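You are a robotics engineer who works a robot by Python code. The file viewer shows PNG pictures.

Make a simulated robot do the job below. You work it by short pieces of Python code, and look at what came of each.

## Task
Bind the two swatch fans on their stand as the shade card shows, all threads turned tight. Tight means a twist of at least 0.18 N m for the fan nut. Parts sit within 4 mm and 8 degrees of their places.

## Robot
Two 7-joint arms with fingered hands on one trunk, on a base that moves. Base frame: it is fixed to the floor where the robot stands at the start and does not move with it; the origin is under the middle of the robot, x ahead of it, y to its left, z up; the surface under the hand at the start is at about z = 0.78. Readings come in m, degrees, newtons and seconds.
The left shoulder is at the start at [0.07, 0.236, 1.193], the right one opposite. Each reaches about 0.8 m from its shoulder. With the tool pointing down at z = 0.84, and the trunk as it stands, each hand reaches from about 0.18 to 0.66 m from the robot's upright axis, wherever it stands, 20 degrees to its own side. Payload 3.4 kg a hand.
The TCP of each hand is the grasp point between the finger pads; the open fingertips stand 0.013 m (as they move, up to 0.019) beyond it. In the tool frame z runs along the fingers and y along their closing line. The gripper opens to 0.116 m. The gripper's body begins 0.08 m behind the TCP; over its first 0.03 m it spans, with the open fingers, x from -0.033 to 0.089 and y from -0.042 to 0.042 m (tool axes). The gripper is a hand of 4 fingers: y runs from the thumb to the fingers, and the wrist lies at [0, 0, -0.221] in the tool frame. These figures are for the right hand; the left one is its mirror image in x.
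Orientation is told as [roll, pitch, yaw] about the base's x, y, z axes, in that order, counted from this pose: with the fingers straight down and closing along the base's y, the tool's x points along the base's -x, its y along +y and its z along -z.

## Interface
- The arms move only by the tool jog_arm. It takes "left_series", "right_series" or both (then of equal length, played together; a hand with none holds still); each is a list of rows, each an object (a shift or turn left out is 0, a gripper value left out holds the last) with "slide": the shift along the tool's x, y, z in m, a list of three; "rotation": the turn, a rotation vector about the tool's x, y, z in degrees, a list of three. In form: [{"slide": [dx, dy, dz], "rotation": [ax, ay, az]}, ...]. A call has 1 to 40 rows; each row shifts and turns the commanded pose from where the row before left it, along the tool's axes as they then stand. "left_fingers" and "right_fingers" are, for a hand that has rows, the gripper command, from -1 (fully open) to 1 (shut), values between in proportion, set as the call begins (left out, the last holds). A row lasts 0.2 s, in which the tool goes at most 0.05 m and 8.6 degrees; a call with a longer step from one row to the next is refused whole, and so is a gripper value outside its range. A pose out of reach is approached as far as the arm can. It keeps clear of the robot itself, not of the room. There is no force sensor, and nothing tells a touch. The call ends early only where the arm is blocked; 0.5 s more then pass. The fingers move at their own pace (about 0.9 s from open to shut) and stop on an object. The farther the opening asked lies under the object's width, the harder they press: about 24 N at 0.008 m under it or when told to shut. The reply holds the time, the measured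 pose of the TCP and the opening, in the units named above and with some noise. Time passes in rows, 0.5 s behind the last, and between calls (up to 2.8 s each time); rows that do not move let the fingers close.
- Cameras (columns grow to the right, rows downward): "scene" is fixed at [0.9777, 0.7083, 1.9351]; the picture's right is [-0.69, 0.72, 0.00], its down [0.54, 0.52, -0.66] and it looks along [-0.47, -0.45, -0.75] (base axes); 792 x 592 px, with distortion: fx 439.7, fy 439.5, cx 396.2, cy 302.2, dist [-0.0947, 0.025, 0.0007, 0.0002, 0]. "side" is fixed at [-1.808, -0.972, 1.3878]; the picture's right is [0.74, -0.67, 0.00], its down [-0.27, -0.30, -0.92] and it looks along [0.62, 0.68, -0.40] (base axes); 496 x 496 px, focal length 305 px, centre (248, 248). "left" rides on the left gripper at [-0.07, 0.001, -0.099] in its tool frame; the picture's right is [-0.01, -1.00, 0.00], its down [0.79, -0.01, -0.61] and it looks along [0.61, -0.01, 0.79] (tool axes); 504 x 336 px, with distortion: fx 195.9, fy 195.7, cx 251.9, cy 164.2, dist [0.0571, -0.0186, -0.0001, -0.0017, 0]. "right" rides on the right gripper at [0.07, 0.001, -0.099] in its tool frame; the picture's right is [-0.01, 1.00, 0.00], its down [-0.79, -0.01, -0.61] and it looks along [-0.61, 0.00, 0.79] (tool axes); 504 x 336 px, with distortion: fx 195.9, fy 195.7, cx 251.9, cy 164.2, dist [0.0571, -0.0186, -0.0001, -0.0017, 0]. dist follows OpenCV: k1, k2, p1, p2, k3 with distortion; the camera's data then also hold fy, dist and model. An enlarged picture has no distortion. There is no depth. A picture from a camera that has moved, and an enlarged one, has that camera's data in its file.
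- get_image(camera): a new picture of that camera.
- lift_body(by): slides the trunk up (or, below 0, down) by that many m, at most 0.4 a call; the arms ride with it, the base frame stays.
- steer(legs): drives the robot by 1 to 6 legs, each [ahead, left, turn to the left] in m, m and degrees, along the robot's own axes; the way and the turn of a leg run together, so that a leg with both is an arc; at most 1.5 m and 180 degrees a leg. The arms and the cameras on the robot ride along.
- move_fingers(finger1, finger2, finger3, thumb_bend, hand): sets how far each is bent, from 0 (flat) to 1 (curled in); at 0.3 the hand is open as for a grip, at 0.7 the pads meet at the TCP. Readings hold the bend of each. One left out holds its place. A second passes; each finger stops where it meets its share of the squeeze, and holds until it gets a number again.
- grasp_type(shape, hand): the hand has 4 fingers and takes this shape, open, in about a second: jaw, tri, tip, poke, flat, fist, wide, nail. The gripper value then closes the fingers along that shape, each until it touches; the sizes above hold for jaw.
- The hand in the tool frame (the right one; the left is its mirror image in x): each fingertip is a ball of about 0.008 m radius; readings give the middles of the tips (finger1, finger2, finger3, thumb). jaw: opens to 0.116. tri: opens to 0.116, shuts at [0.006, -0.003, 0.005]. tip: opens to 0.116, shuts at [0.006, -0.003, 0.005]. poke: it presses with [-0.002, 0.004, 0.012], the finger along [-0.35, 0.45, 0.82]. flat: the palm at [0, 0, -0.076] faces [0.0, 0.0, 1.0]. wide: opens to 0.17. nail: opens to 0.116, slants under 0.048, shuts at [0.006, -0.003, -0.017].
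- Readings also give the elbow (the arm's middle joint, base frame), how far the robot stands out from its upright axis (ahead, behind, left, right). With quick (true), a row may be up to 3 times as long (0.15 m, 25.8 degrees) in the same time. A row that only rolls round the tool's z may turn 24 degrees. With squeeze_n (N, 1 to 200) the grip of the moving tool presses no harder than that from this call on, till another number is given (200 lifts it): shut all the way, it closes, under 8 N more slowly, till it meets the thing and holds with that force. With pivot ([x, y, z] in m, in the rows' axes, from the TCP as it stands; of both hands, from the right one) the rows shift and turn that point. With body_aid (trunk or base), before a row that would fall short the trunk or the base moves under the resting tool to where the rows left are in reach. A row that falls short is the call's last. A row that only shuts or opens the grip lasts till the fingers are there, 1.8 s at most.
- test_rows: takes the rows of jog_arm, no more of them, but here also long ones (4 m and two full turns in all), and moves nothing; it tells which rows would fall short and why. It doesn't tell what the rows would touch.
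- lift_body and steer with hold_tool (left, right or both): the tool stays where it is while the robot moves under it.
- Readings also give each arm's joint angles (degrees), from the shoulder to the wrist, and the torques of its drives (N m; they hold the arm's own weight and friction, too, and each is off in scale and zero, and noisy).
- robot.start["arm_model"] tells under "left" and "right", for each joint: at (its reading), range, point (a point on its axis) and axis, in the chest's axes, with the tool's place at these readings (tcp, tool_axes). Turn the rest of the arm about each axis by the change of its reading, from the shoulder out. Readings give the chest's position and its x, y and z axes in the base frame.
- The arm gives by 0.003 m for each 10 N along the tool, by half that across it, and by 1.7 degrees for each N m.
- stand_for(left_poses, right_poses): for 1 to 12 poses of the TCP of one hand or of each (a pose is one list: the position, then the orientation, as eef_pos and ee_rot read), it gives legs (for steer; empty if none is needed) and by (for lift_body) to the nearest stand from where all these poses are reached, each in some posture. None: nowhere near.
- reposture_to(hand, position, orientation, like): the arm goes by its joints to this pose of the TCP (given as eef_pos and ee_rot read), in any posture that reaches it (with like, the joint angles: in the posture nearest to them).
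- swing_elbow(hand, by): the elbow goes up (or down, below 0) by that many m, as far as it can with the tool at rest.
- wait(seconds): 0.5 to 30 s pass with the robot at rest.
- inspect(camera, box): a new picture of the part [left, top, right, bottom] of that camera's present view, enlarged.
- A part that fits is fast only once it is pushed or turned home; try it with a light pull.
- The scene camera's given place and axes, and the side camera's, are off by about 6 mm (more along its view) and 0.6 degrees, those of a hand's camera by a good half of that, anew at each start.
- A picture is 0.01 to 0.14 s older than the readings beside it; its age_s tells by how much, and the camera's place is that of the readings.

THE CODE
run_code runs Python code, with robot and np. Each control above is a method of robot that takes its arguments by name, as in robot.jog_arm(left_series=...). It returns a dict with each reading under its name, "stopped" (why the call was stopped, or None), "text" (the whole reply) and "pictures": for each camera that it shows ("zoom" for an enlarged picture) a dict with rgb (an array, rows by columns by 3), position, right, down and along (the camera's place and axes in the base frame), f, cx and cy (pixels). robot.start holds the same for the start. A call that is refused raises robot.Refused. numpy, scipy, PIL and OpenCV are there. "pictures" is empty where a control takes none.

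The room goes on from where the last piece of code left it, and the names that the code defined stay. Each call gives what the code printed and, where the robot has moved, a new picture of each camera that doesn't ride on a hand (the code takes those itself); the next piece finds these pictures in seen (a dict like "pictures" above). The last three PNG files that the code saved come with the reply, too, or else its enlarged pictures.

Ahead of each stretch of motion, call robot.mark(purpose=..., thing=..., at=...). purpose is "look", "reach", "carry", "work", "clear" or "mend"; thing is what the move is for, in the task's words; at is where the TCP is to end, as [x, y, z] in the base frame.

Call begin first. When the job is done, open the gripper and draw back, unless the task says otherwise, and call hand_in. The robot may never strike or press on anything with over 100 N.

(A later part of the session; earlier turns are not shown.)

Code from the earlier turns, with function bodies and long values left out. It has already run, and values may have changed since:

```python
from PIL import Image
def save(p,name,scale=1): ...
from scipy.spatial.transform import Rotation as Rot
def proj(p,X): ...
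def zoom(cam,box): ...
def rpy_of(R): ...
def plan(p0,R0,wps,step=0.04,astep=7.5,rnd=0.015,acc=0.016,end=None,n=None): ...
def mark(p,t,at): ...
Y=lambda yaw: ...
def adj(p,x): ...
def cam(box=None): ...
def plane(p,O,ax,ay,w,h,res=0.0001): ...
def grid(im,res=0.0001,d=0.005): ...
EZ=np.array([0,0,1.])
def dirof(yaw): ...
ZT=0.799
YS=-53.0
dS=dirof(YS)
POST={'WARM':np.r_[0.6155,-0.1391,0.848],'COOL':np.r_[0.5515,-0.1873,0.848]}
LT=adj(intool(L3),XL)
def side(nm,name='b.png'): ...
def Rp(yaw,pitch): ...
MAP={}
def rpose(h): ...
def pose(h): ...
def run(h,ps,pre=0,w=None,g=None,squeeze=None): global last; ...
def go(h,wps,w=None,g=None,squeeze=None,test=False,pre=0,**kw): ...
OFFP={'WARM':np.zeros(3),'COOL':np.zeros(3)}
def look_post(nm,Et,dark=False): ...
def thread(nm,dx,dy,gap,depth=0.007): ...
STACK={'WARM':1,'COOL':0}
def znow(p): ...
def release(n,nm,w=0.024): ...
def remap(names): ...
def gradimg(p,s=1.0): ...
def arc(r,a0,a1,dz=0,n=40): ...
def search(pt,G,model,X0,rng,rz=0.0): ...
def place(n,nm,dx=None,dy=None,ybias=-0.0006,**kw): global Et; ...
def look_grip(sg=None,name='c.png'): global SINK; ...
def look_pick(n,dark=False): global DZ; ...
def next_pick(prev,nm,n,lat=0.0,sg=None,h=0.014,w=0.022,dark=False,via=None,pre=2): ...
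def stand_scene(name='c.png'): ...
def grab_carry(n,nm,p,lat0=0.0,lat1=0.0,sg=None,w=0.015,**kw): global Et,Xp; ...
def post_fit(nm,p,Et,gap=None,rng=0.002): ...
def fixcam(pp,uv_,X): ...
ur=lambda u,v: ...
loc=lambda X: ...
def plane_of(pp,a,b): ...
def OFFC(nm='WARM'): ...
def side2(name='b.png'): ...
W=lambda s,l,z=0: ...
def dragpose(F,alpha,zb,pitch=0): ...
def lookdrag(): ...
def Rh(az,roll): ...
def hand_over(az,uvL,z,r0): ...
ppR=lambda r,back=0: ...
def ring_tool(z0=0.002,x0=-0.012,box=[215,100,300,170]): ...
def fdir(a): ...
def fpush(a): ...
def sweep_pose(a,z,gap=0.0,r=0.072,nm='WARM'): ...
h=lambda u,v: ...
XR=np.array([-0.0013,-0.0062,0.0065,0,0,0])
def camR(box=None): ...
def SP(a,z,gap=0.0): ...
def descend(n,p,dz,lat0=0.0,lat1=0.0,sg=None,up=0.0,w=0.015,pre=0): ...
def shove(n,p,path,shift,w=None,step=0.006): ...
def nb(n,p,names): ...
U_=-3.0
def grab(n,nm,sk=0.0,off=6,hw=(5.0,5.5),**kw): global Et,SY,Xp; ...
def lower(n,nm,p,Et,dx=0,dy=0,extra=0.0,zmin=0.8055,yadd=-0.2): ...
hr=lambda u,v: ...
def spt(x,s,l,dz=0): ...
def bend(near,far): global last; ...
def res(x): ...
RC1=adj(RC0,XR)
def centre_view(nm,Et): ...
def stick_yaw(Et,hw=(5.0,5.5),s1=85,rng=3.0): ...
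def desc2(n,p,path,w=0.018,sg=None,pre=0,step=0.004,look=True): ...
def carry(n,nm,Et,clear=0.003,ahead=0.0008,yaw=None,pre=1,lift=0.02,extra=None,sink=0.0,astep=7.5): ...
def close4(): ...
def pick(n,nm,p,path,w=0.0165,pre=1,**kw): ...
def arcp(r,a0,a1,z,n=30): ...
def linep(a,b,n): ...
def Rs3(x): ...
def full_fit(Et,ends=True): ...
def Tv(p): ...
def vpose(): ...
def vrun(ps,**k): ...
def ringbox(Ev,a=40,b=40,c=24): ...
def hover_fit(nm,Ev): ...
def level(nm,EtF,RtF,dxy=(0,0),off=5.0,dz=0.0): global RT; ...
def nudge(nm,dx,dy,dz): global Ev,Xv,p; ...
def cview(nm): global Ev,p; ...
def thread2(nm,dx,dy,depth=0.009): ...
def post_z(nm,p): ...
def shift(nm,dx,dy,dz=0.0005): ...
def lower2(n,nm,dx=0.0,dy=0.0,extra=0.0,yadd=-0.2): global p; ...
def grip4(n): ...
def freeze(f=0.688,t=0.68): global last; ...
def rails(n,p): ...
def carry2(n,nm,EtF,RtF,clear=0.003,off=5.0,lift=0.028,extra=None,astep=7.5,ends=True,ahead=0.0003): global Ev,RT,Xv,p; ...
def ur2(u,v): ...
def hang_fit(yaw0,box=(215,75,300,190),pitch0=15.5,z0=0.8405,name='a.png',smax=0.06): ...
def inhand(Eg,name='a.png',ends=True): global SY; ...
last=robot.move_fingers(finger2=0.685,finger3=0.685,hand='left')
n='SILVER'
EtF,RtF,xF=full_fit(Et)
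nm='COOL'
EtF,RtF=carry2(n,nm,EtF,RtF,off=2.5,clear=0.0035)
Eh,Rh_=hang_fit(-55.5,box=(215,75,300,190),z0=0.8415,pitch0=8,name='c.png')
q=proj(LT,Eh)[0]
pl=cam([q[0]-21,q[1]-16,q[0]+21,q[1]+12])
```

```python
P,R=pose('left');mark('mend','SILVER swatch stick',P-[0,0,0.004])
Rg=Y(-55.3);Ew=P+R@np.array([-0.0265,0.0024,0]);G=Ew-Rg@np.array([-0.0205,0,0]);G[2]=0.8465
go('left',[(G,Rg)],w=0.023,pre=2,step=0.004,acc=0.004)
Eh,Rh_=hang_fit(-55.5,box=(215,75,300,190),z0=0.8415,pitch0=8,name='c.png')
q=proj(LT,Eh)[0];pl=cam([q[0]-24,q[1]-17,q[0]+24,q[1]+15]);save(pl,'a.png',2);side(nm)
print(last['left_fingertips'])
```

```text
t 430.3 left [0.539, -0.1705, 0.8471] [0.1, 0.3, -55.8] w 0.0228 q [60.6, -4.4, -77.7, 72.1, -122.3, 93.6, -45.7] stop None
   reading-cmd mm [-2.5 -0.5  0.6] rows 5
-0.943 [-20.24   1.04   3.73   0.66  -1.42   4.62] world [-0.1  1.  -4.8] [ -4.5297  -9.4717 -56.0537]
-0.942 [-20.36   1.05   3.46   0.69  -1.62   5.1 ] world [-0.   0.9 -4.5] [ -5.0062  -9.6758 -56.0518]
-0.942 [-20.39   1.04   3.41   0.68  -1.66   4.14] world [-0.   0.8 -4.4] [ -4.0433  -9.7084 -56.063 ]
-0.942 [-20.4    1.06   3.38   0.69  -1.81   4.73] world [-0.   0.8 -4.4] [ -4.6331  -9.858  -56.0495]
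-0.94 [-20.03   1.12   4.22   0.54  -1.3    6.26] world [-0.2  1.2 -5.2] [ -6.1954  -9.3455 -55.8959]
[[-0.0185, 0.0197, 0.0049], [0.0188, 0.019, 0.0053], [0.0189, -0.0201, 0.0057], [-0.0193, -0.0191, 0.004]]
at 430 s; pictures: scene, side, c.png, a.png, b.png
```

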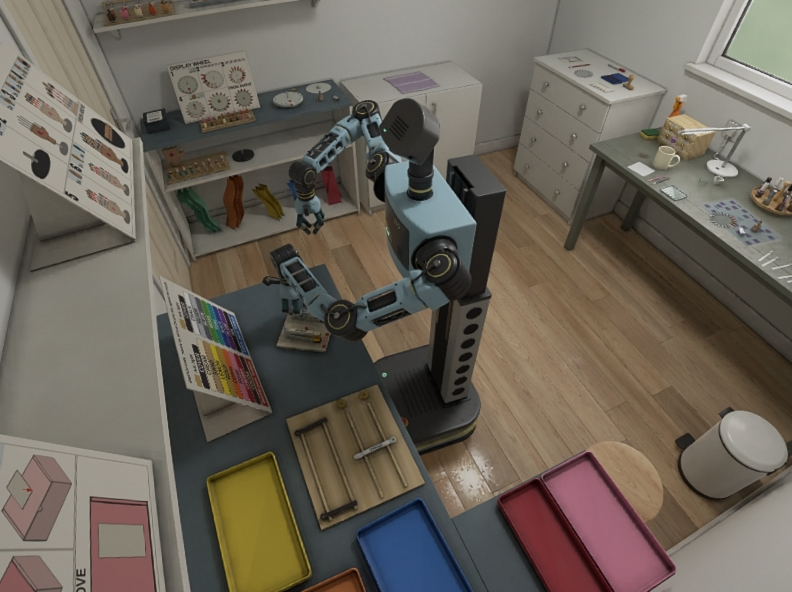

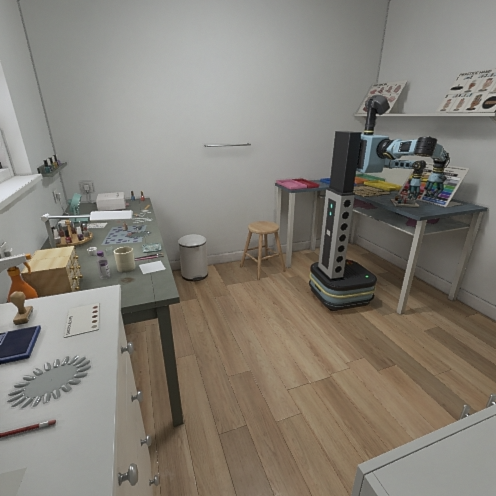

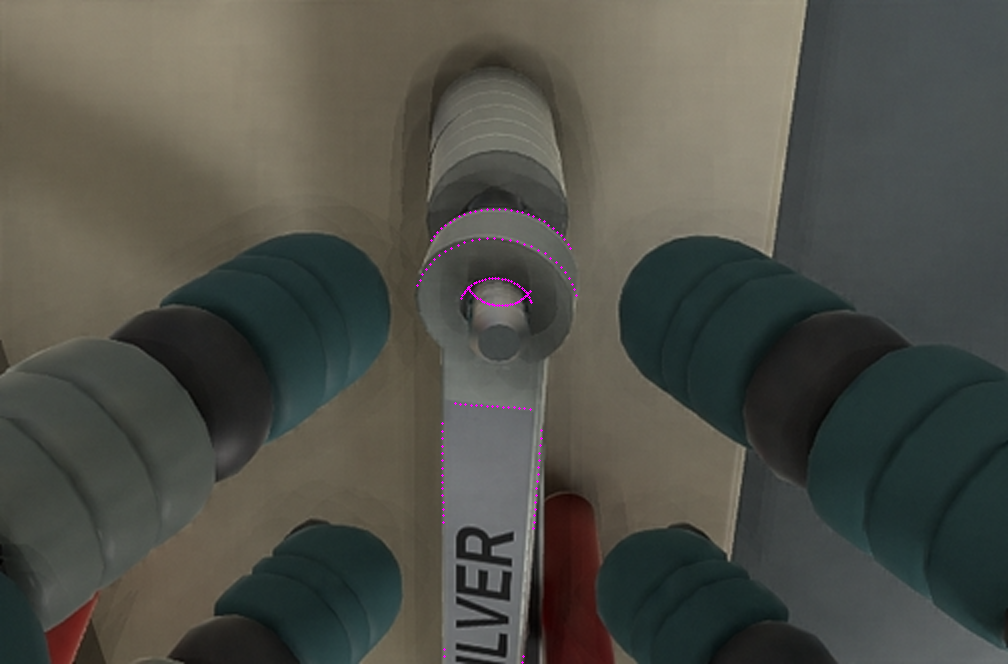

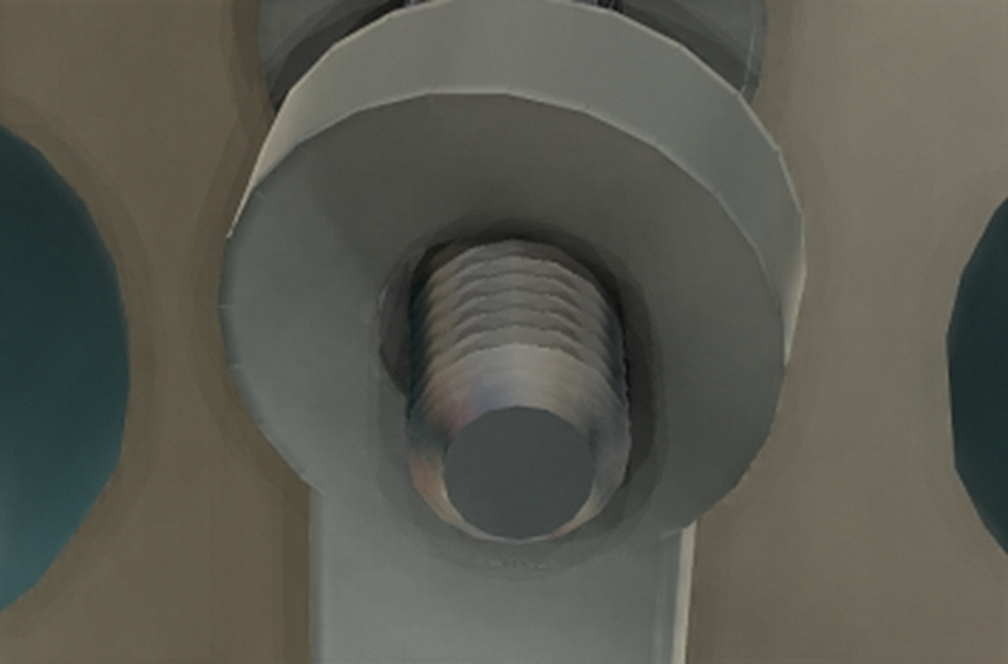

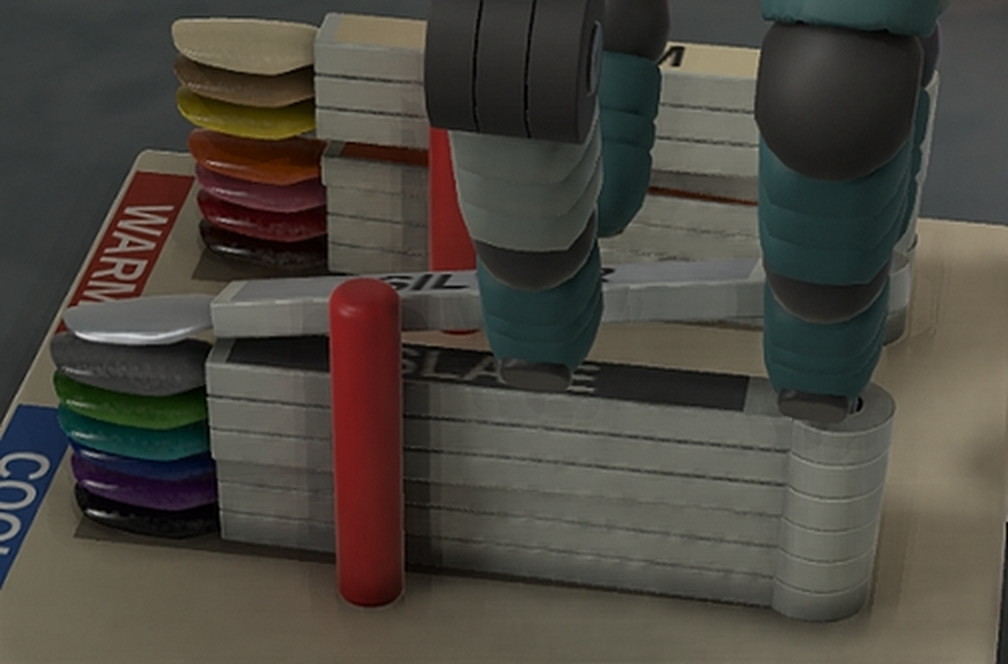

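```python
P,R=pose('left');G=P+R@np.array([-0.0042,0.0007,0.0003])
mark('mend','SILVER swatch stick',G)
run('left',[(P+(G-P)*0.6,R),(G,R)],squeeze=6)
last=robot.move_fingers(finger1=0.662,thumb_bend=0.662,hand='left');print(last['left_fingertips'])
q=proj(LT,np.array([-0.016,0,0.005]))[0];pl=cam([q[0]-30,q[1]-24,q[0]+30,q[1]+16]);save(pl,'a.png',2);side(nm)
```

```text
t 431.2 left [0.5414, -0.1731, 0.8473] [0.0, 0.4, -55.6] w 0.0228 q [60.9, -5.0, -77.6, 70.5, -122.1, 93.2, -46.6] stop None
   reading-cmd mm [-3.  -0.1  1.1] rows 2
[[-0.0187, 0.0147, 0.005], [0.0188, 0.019, 0.0053], [0.0189, -0.0201, 0.0057], [-0.0195, -0.0141, 0.0056]]
at 432 s; pictures: scene, side, a.png, b.png
```

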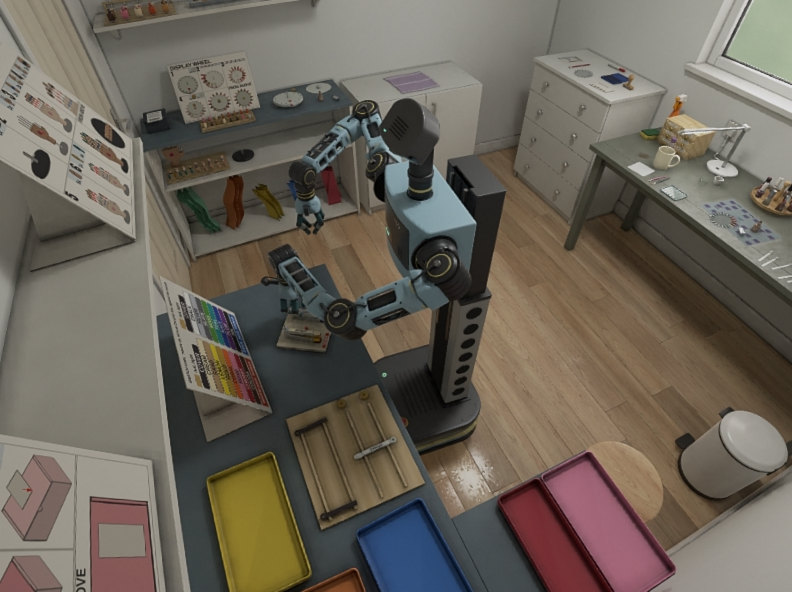

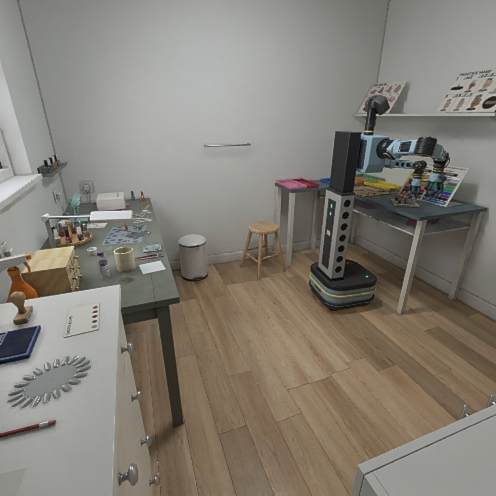

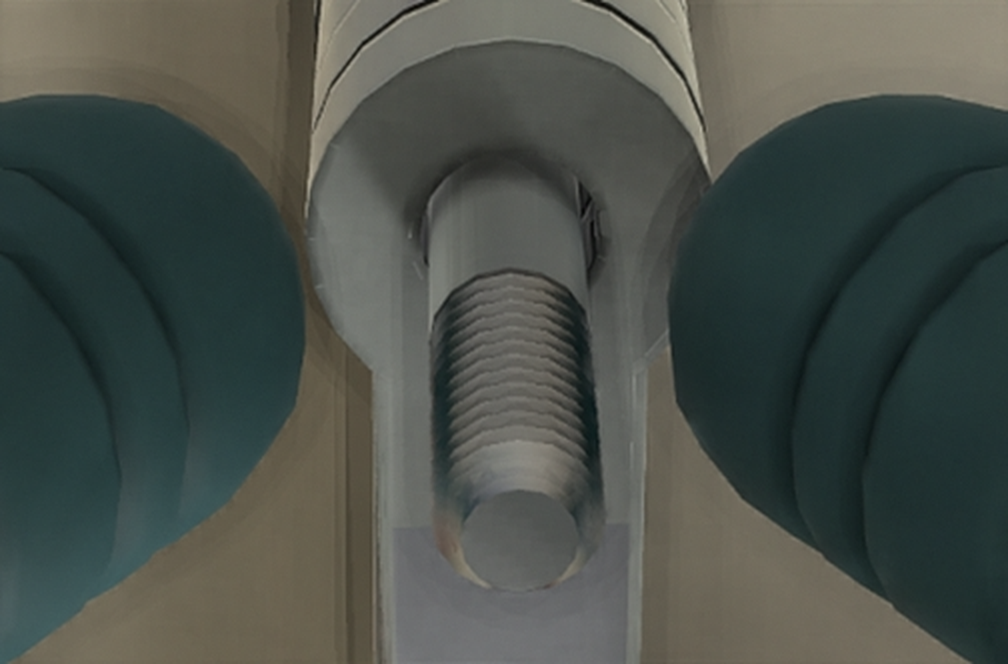

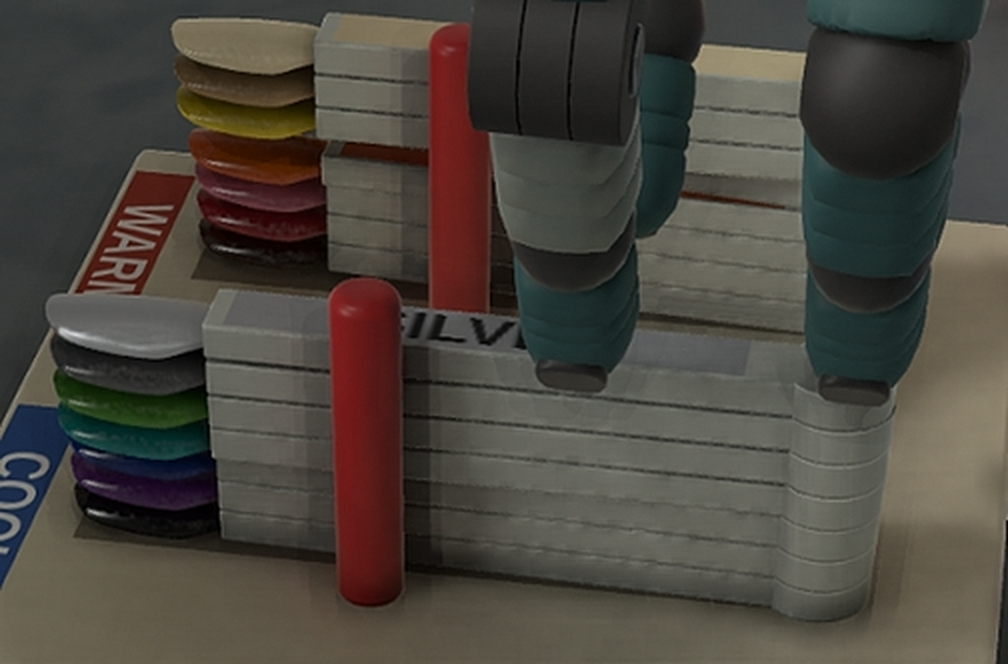

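```python
n='CHALK';E,yaw=MAP[n];sg=0.0285
G=E+sg*dirof(yaw);G[2]=ZT+0.005;H=G+[0,0,0.016]
P,R=pose('left');U=P.copy();U[2]=0.878;y0=rpy_of(R)[2]
wps=[(U,None)]
for t in(0.25,0.5,0.75):
    q=U+(H-U)*t;q[2]=0.88-0.01*t;wps.append((q,Y(y0+(yaw-y0)*t)))
m=H.copy();m[2]=H[2]+0.022;wps+=[(m,Y(yaw)),(H,None)]
ps_=plan(P,R,wps,step=0.046,astep=8.4,rnd=0.006);print(len(ps_))
print(go('left',wps,test=True,step=0.046,astep=8.4,rnd=0.006))
```

```text
29
every row is in reach
left fingertips at the last pose, as now bent (base frame): [[0.637, 0.333, 0.816], [0.671, 0.315, 0.816], [0.685, 0.352, 0.816], [0.647, 0.36, 0.816]]
at 432 s; pictures: scene, side
```

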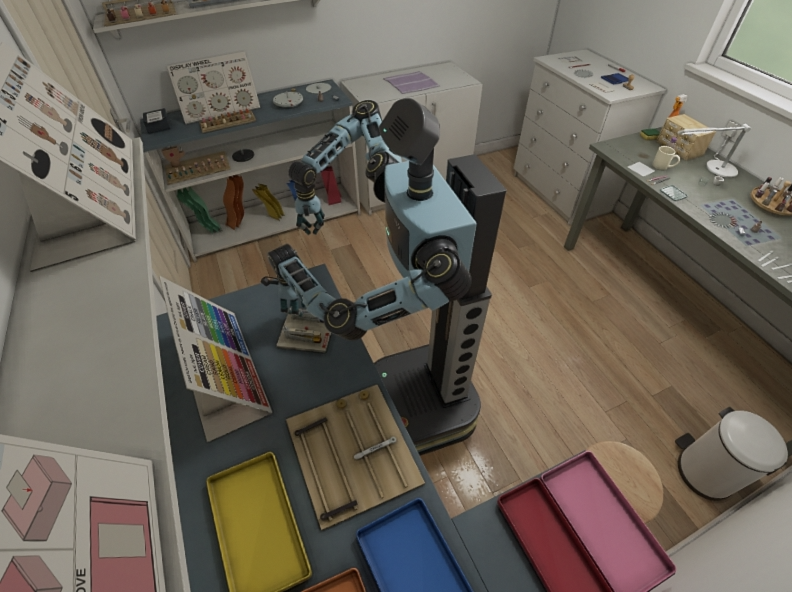

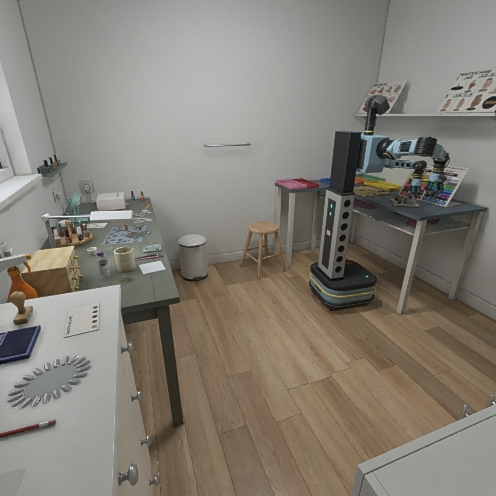

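```python
mark('reach','CHALK swatch stick',G)
go('left',wps,w=0.024,pre=0,step=0.046,astep=8.4,rnd=0.006)
STACK['COOL']=7;side('COOL');
p=look_pick(n);rails(n,p)
```

```text
t 439.1 left [0.6585, 0.3408, 0.8216] [-0.2, -0.2, 159.3] w 0.0225 q [15.2, 102.5, -53.2, 124.1, -101.9, 52.4, 127.7] stop None
   reading-cmd mm [-1.1 -0.1  1.6] rows 29
eye in tool [-27.5245  -0.0313  21.0496] ri,ro 3.52 7.8 0.06 DZ mm 1.1 by reading 1.6 yaw 159.34 off 0.09 0.63
at 439 s; pictures: scene, side, b.png, a.png, c.png
```

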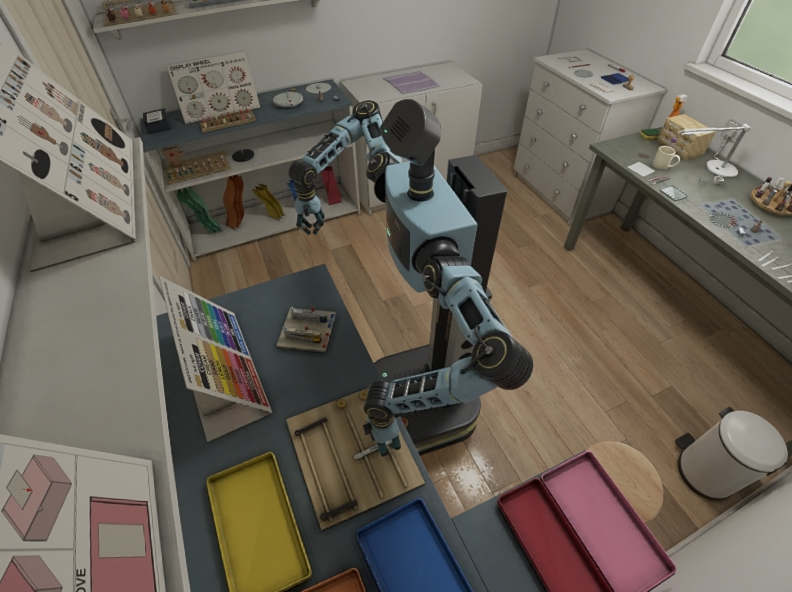

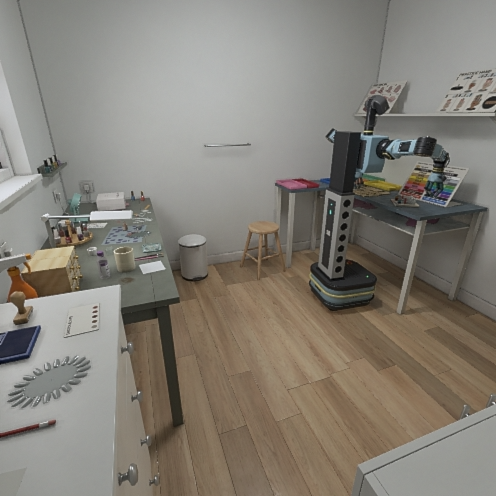

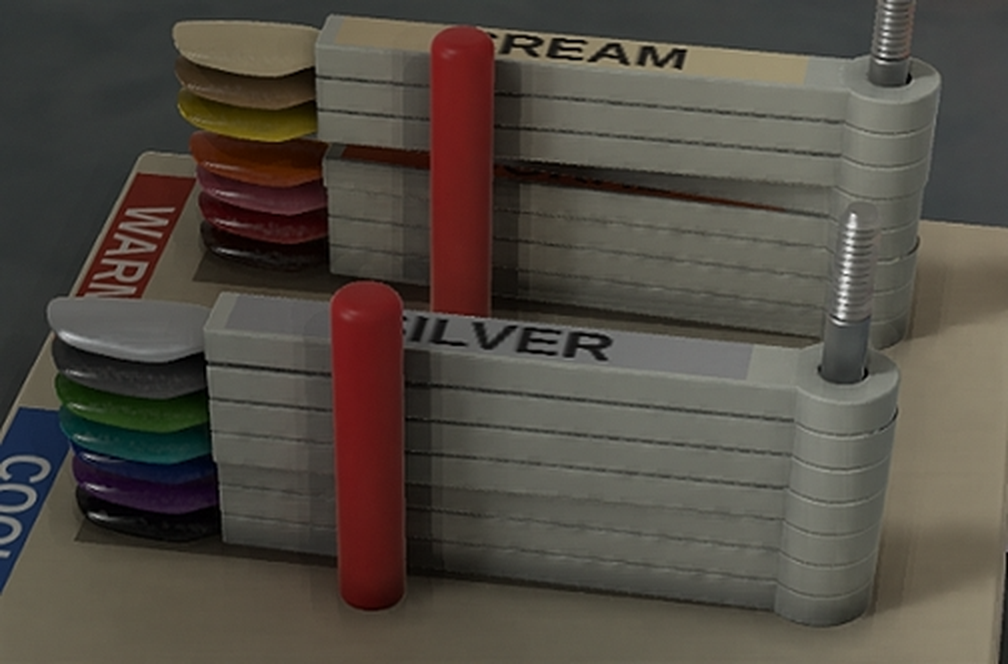

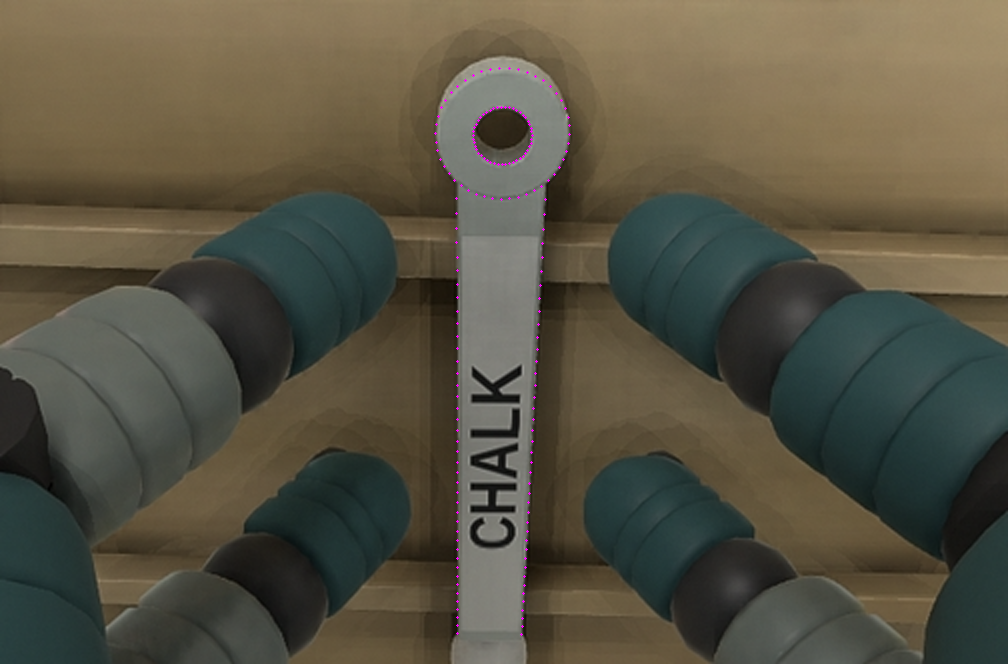

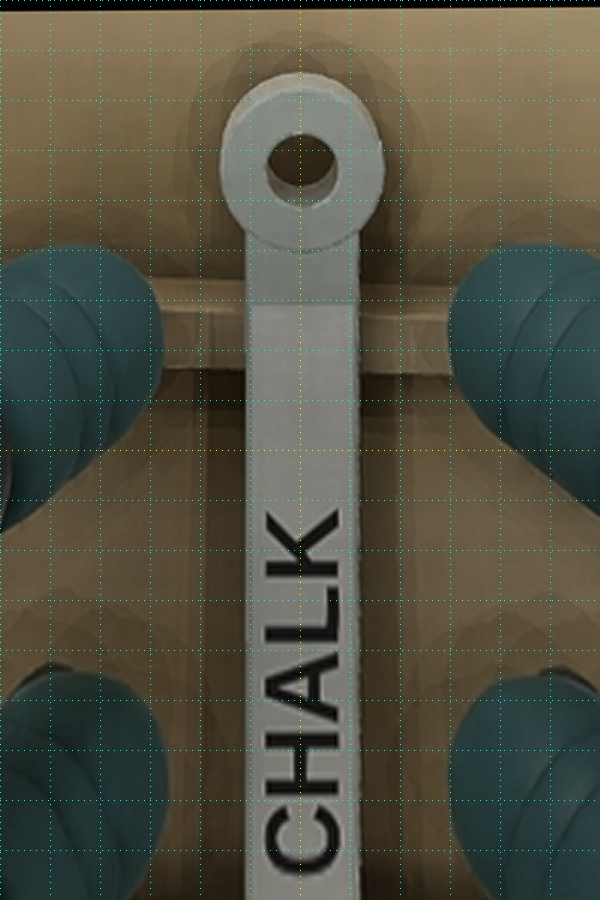

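```python
r=desc2(n,p,[(0.0,0,7),(0.0,0,U_)],w=0.021,sg=0.0263)
```

```text
t 440.7 left [0.6601, 0.3408, 0.8005] [-0.2, -0.2, 159.3] w 0.0202 q [13.9, 99.2, -53.9, 121.8, -104.9, 51.9, 128.4] stop None
   reading-cmd mm [ 1.2 -0.5  0.8] rows 6
grip: eye in tool [-26.8264  -0.5431   5.    ] 3.51 8.07 0.09 too high by mm -1.8 -2.8 [[-0.0185, 0.018, 0.0042], [0.0186, 0.0179, 0.0048], [0.0191, -0.0193, 0.0041], [-0.0192, -0.0194, 0.0049]]
[4.26, 7.95, 3.94, -0.13, -0.13, -0.19, 0.05]
at 441 s; pictures: scene, side, c.png
```

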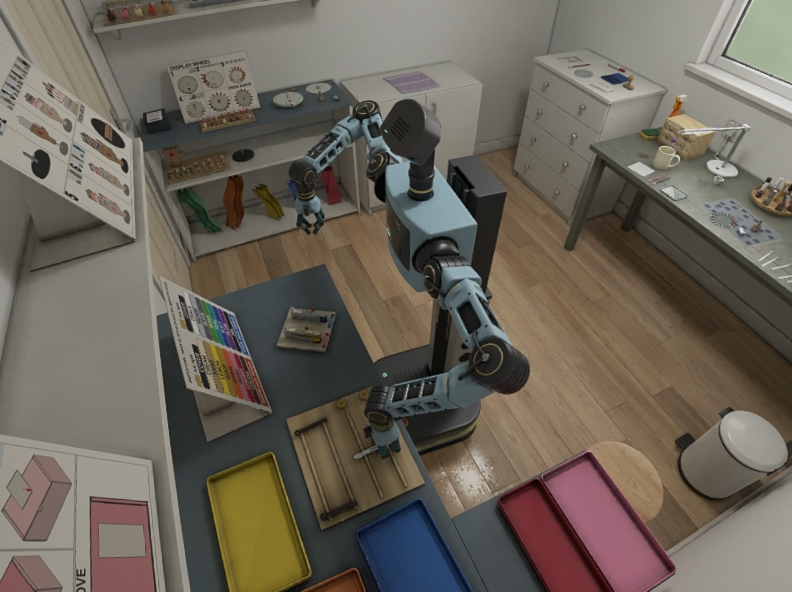

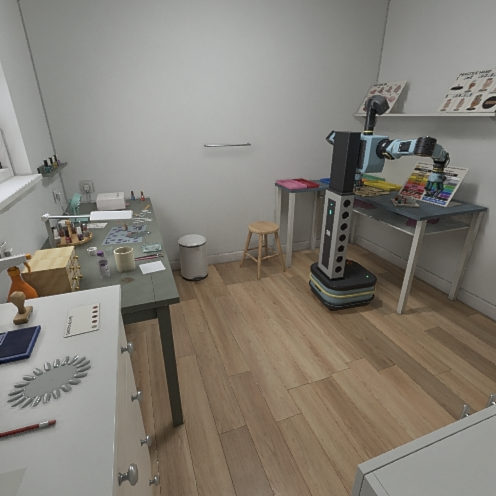

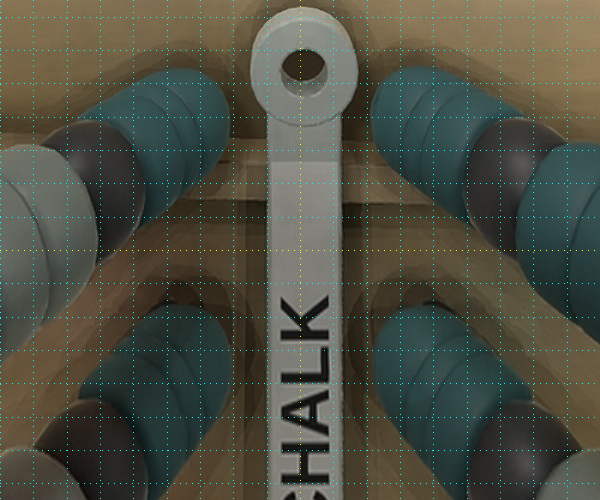

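```python
grip4(n);freeze(0.685,0.685)
Et=np.array([-0.0282,0.0,0.0027]);SY=0.0
EtF,RtF,xF=full_fit(Et)
```

```text
t 442.5 left [0.6595, 0.3401, 0.8069] [-0.2, -0.1, 159.3] w 0.0078 q [14.2, 100.0, -53.6, 122.4, -104.2, 52.2, 128.3] stop None
   reading-cmd mm [ 0.6 -1.2  1.2] rows 6
[0.67, 0.68, 0.68, 0.68] [[-0.0187, 0.0125, 0.0037], [0.0191, 0.0108, 0.0039], [0.0191, -0.0125, 0.0038], [-0.019, -0.0111, 0.004]]
[0.66, 0.67, 0.67, 0.69] [[-0.019, 0.0136, 0.005], [0.0192, 0.0113, 0.0045], [0.0192, -0.0127, 0.0054], [-0.0189, -0.011, 0.0048]] 0.0094
-1.014 [-27.82   2.     3.42  -2.83  -0.08   0.96]
-1.014 [-27.84   2.01   3.38  -2.84  -0.1    1.01]
-1.014 [-27.82   2.     3.4   -2.84  -0.1    1.  ]
-1.012 [-27.72   2.02   3.66  -2.84   0.01   1.26]
at 443 s; pictures: scene, side, a.png, c.png
```

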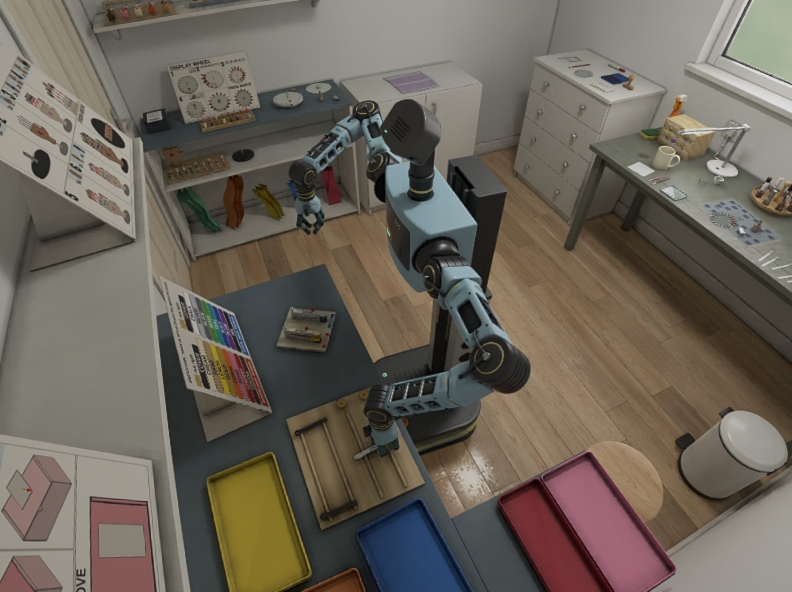

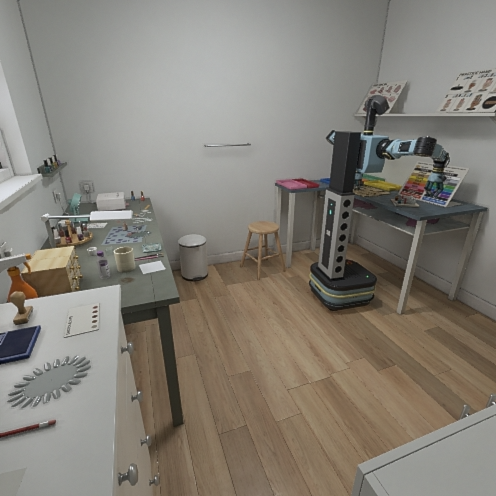

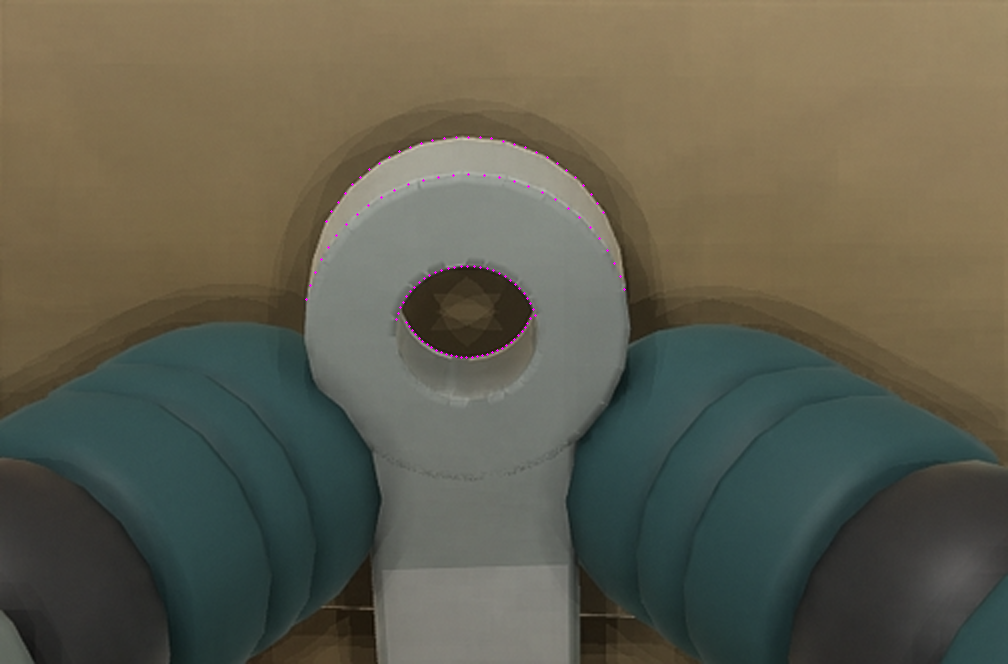

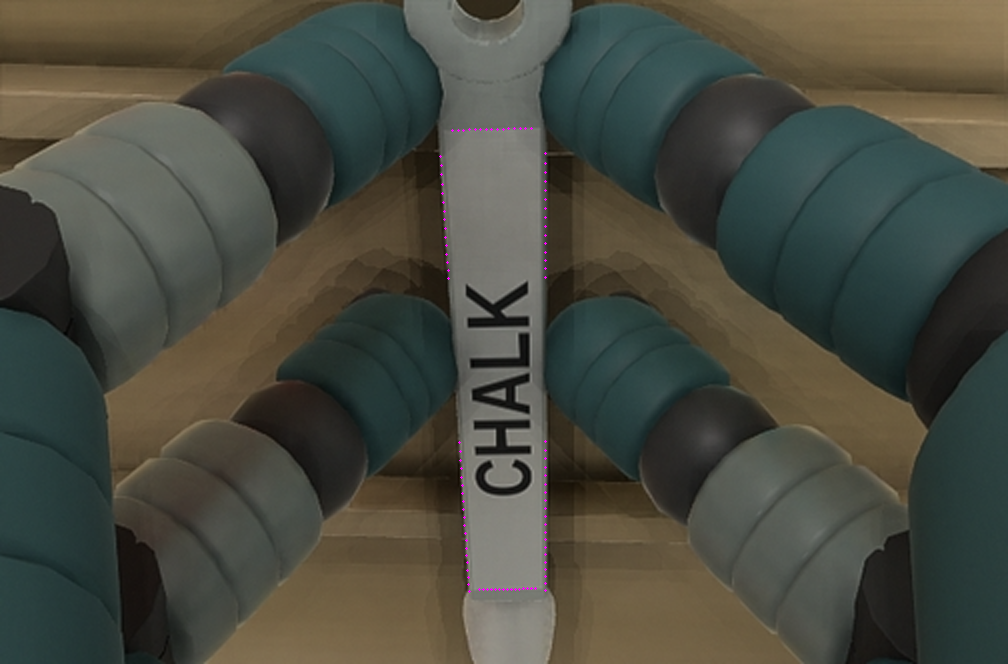

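```python
nm='COOL';SY=2.8
EtF=np.array([-0.0282,0.0020,0.0026]);RtF=Rot.from_euler('zyx',[-2.84,-1.0,1.0],degrees=True).as_matrix()
P,R=pose('left');Rg=Y(YS-2.0)@RtF.T;H=POST[nm]-Rg@EtF;y0=rpy_of(R)[2];y1=rpy_of(Rg)[2];print(y0,y1)
extra=[]
for t,z in((0.2,0.868),(0.45,0.882),(0.75,0.882)):
    q=P+(H-P)*t;q[2]=z;extra.append((q,Y(y0+(y1-y0)*t)))
OFFP[nm][:2]=[0.0013,0.0020]
EtF,RtF=carry2(n,nm,EtF,RtF,off=2.0,clear=0.0035,extra=extra,astep=8.3,ends=False)
```

```text
159.59371414997472 -57.84
t 451.6 left [0.5347, -0.1651, 0.8607] [1.2, 1.1, -58.0] w 0.0088 q [67.0, -3.2, -83.6, 74.8, -114.2, 92.5, -43.8] stop None
   reading-cmd mm [-1.4 -2.   1.1] rows 34
-0.668 [-28.25   2.43   2.78  -3.41   0.4    0.66]
-0.668 [-28.25   2.43   2.79  -3.41   0.4    0.68]
-0.668 [-28.25   2.43   2.78  -3.41   0.4    0.68]
-0.668 [-28.25   2.43   2.78  -3.41   0.39   0.67]
ring [-28.4357   0.7877   2.5545] delta [ 0.53 -0.34] gap 3.4 0.5 0.49 stick rpy [  0.626    1.4615 -54.5902] [[-0.019, 0.0136, 0.005], [0.0192, 0.0113, 0.0045], [0.0192, -0.0127, 0.0054], [-0.0199, -0.0106, 0.0046]]
cmd offset [1.9209 1.8986 8.3269] OFFP [1.3 2.  0. ]
at 452 s; pictures: scene, side, c.png, a.png, b.png
```

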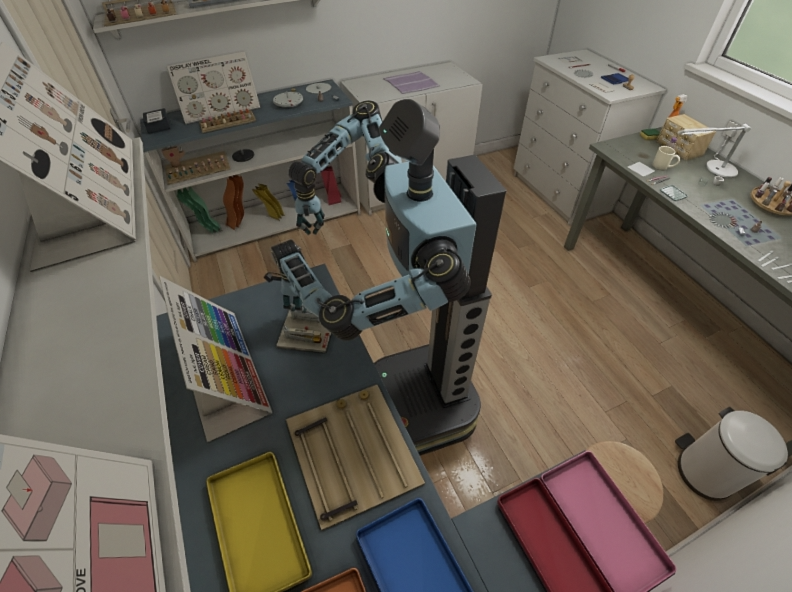

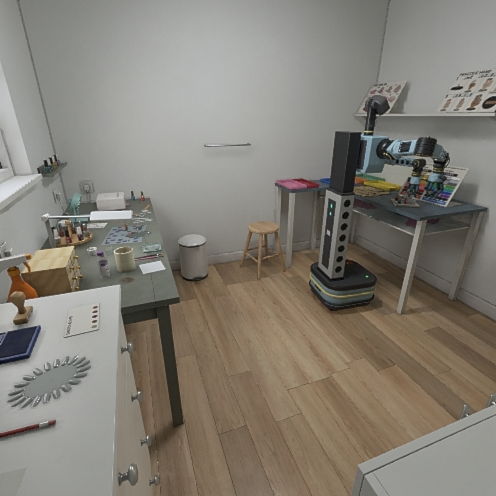

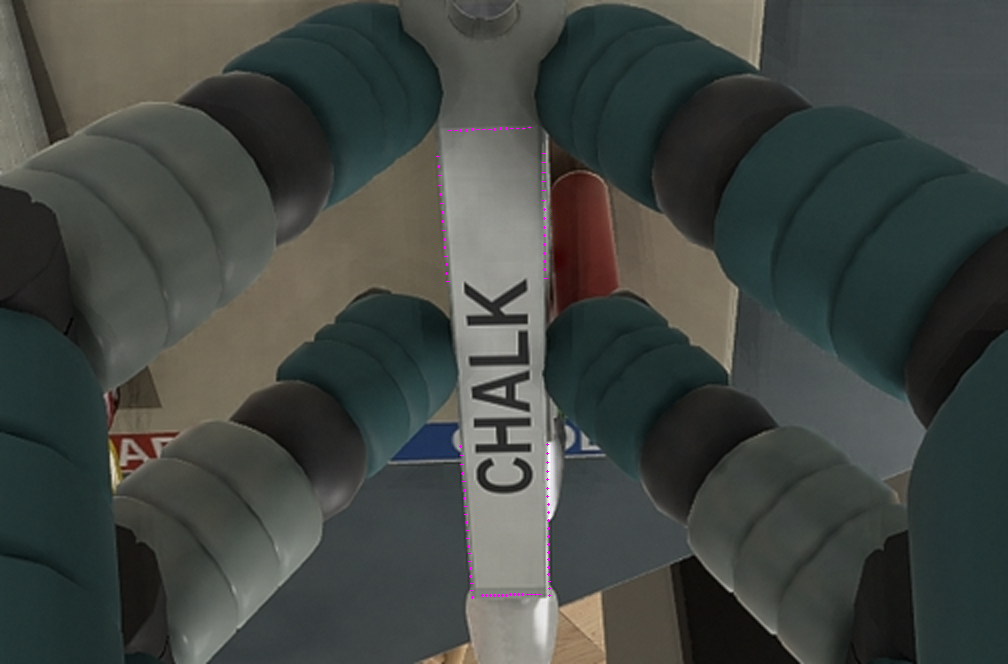

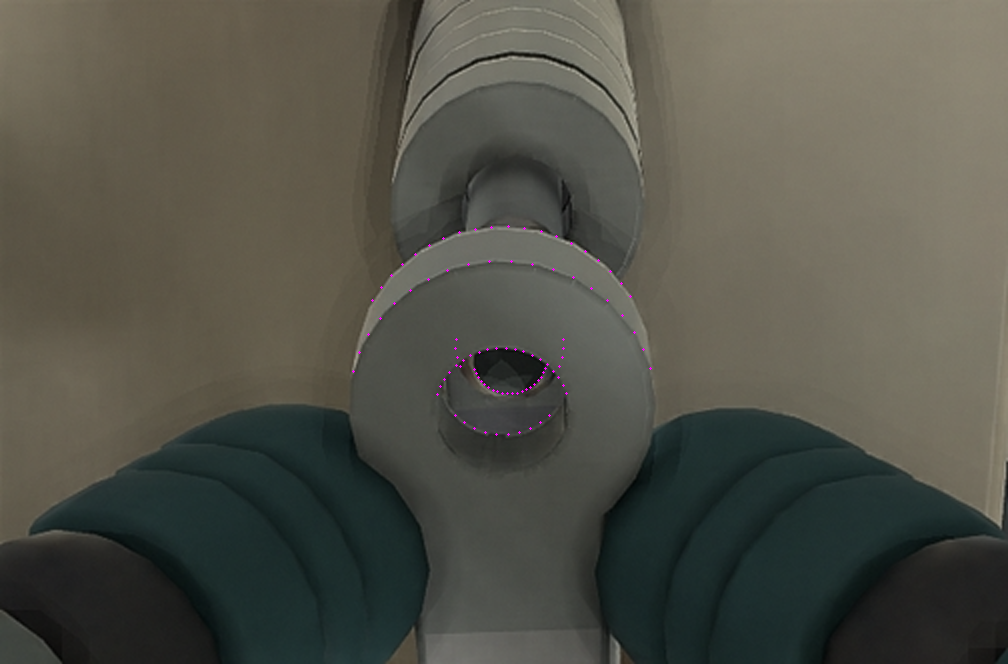

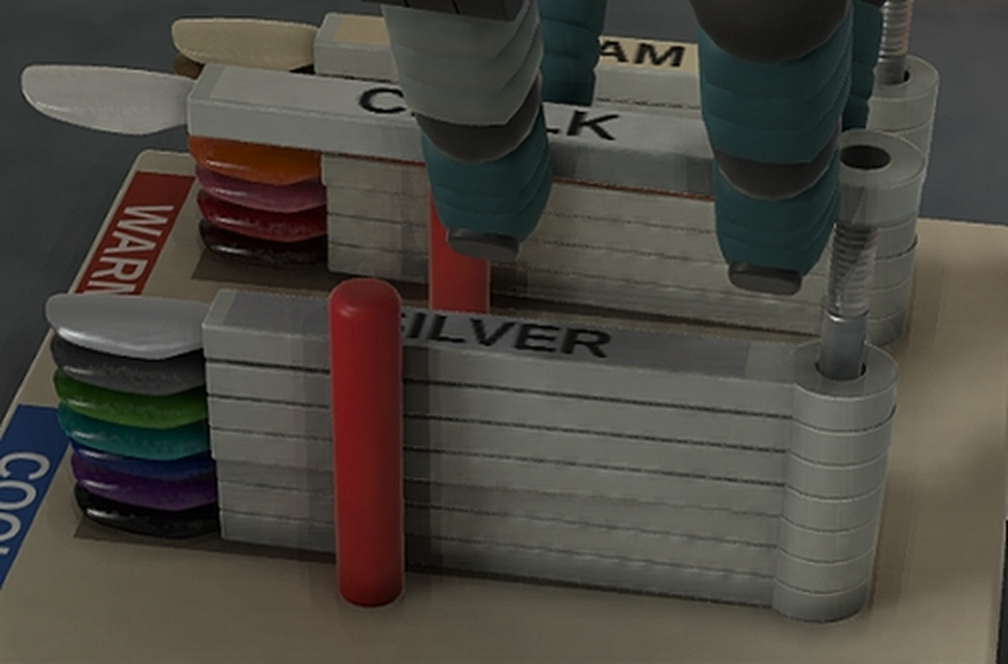

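```python
def xview(nm,name='c.png'):
    Xw=POST[nm];qq=proj(RC1,Xw-[0,0,0.004])[0];pr=adj(zoom('right',[qq[0]-14,qq[1]-14,qq[0]+18,qq[1]+14]),XR)
    b=grid(plane(pr,Xw-[0,0,0.003]+0.001*dS,-dS,EZ,0.03001,0.03001,0.00004),0.00004,0.001);Image.fromarray(b).save(name)
nudge(nm,-0.0004,-0.0007,0.0024);xview(nm)
```

```text
t 452.2 left [0.5339, -0.1639, 0.8577] [1.3, 1.0, -57.9] w 0.0088 q [66.8, -3.4, -83.9, 74.3, -114.4, 92.1, -43.9] stop None
   reading-cmd mm [-1.9 -0.1  0.5] rows 2
ring [-28.4257   0.7977   2.5545] delta [ 1.73 -0.31] gap 0.3 0.55 0.52 stick rpy [  0.7198   1.3558 -54.4897] [[-0.019, 0.0136, 0.005], [0.0192, 0.0113, 0.0045], [0.0192, -0.0127, 0.0054], [-0.0199, -0.0106, 0.0046]]
at 452 s; pictures: scene, side, a.png, b.png, c.png
```

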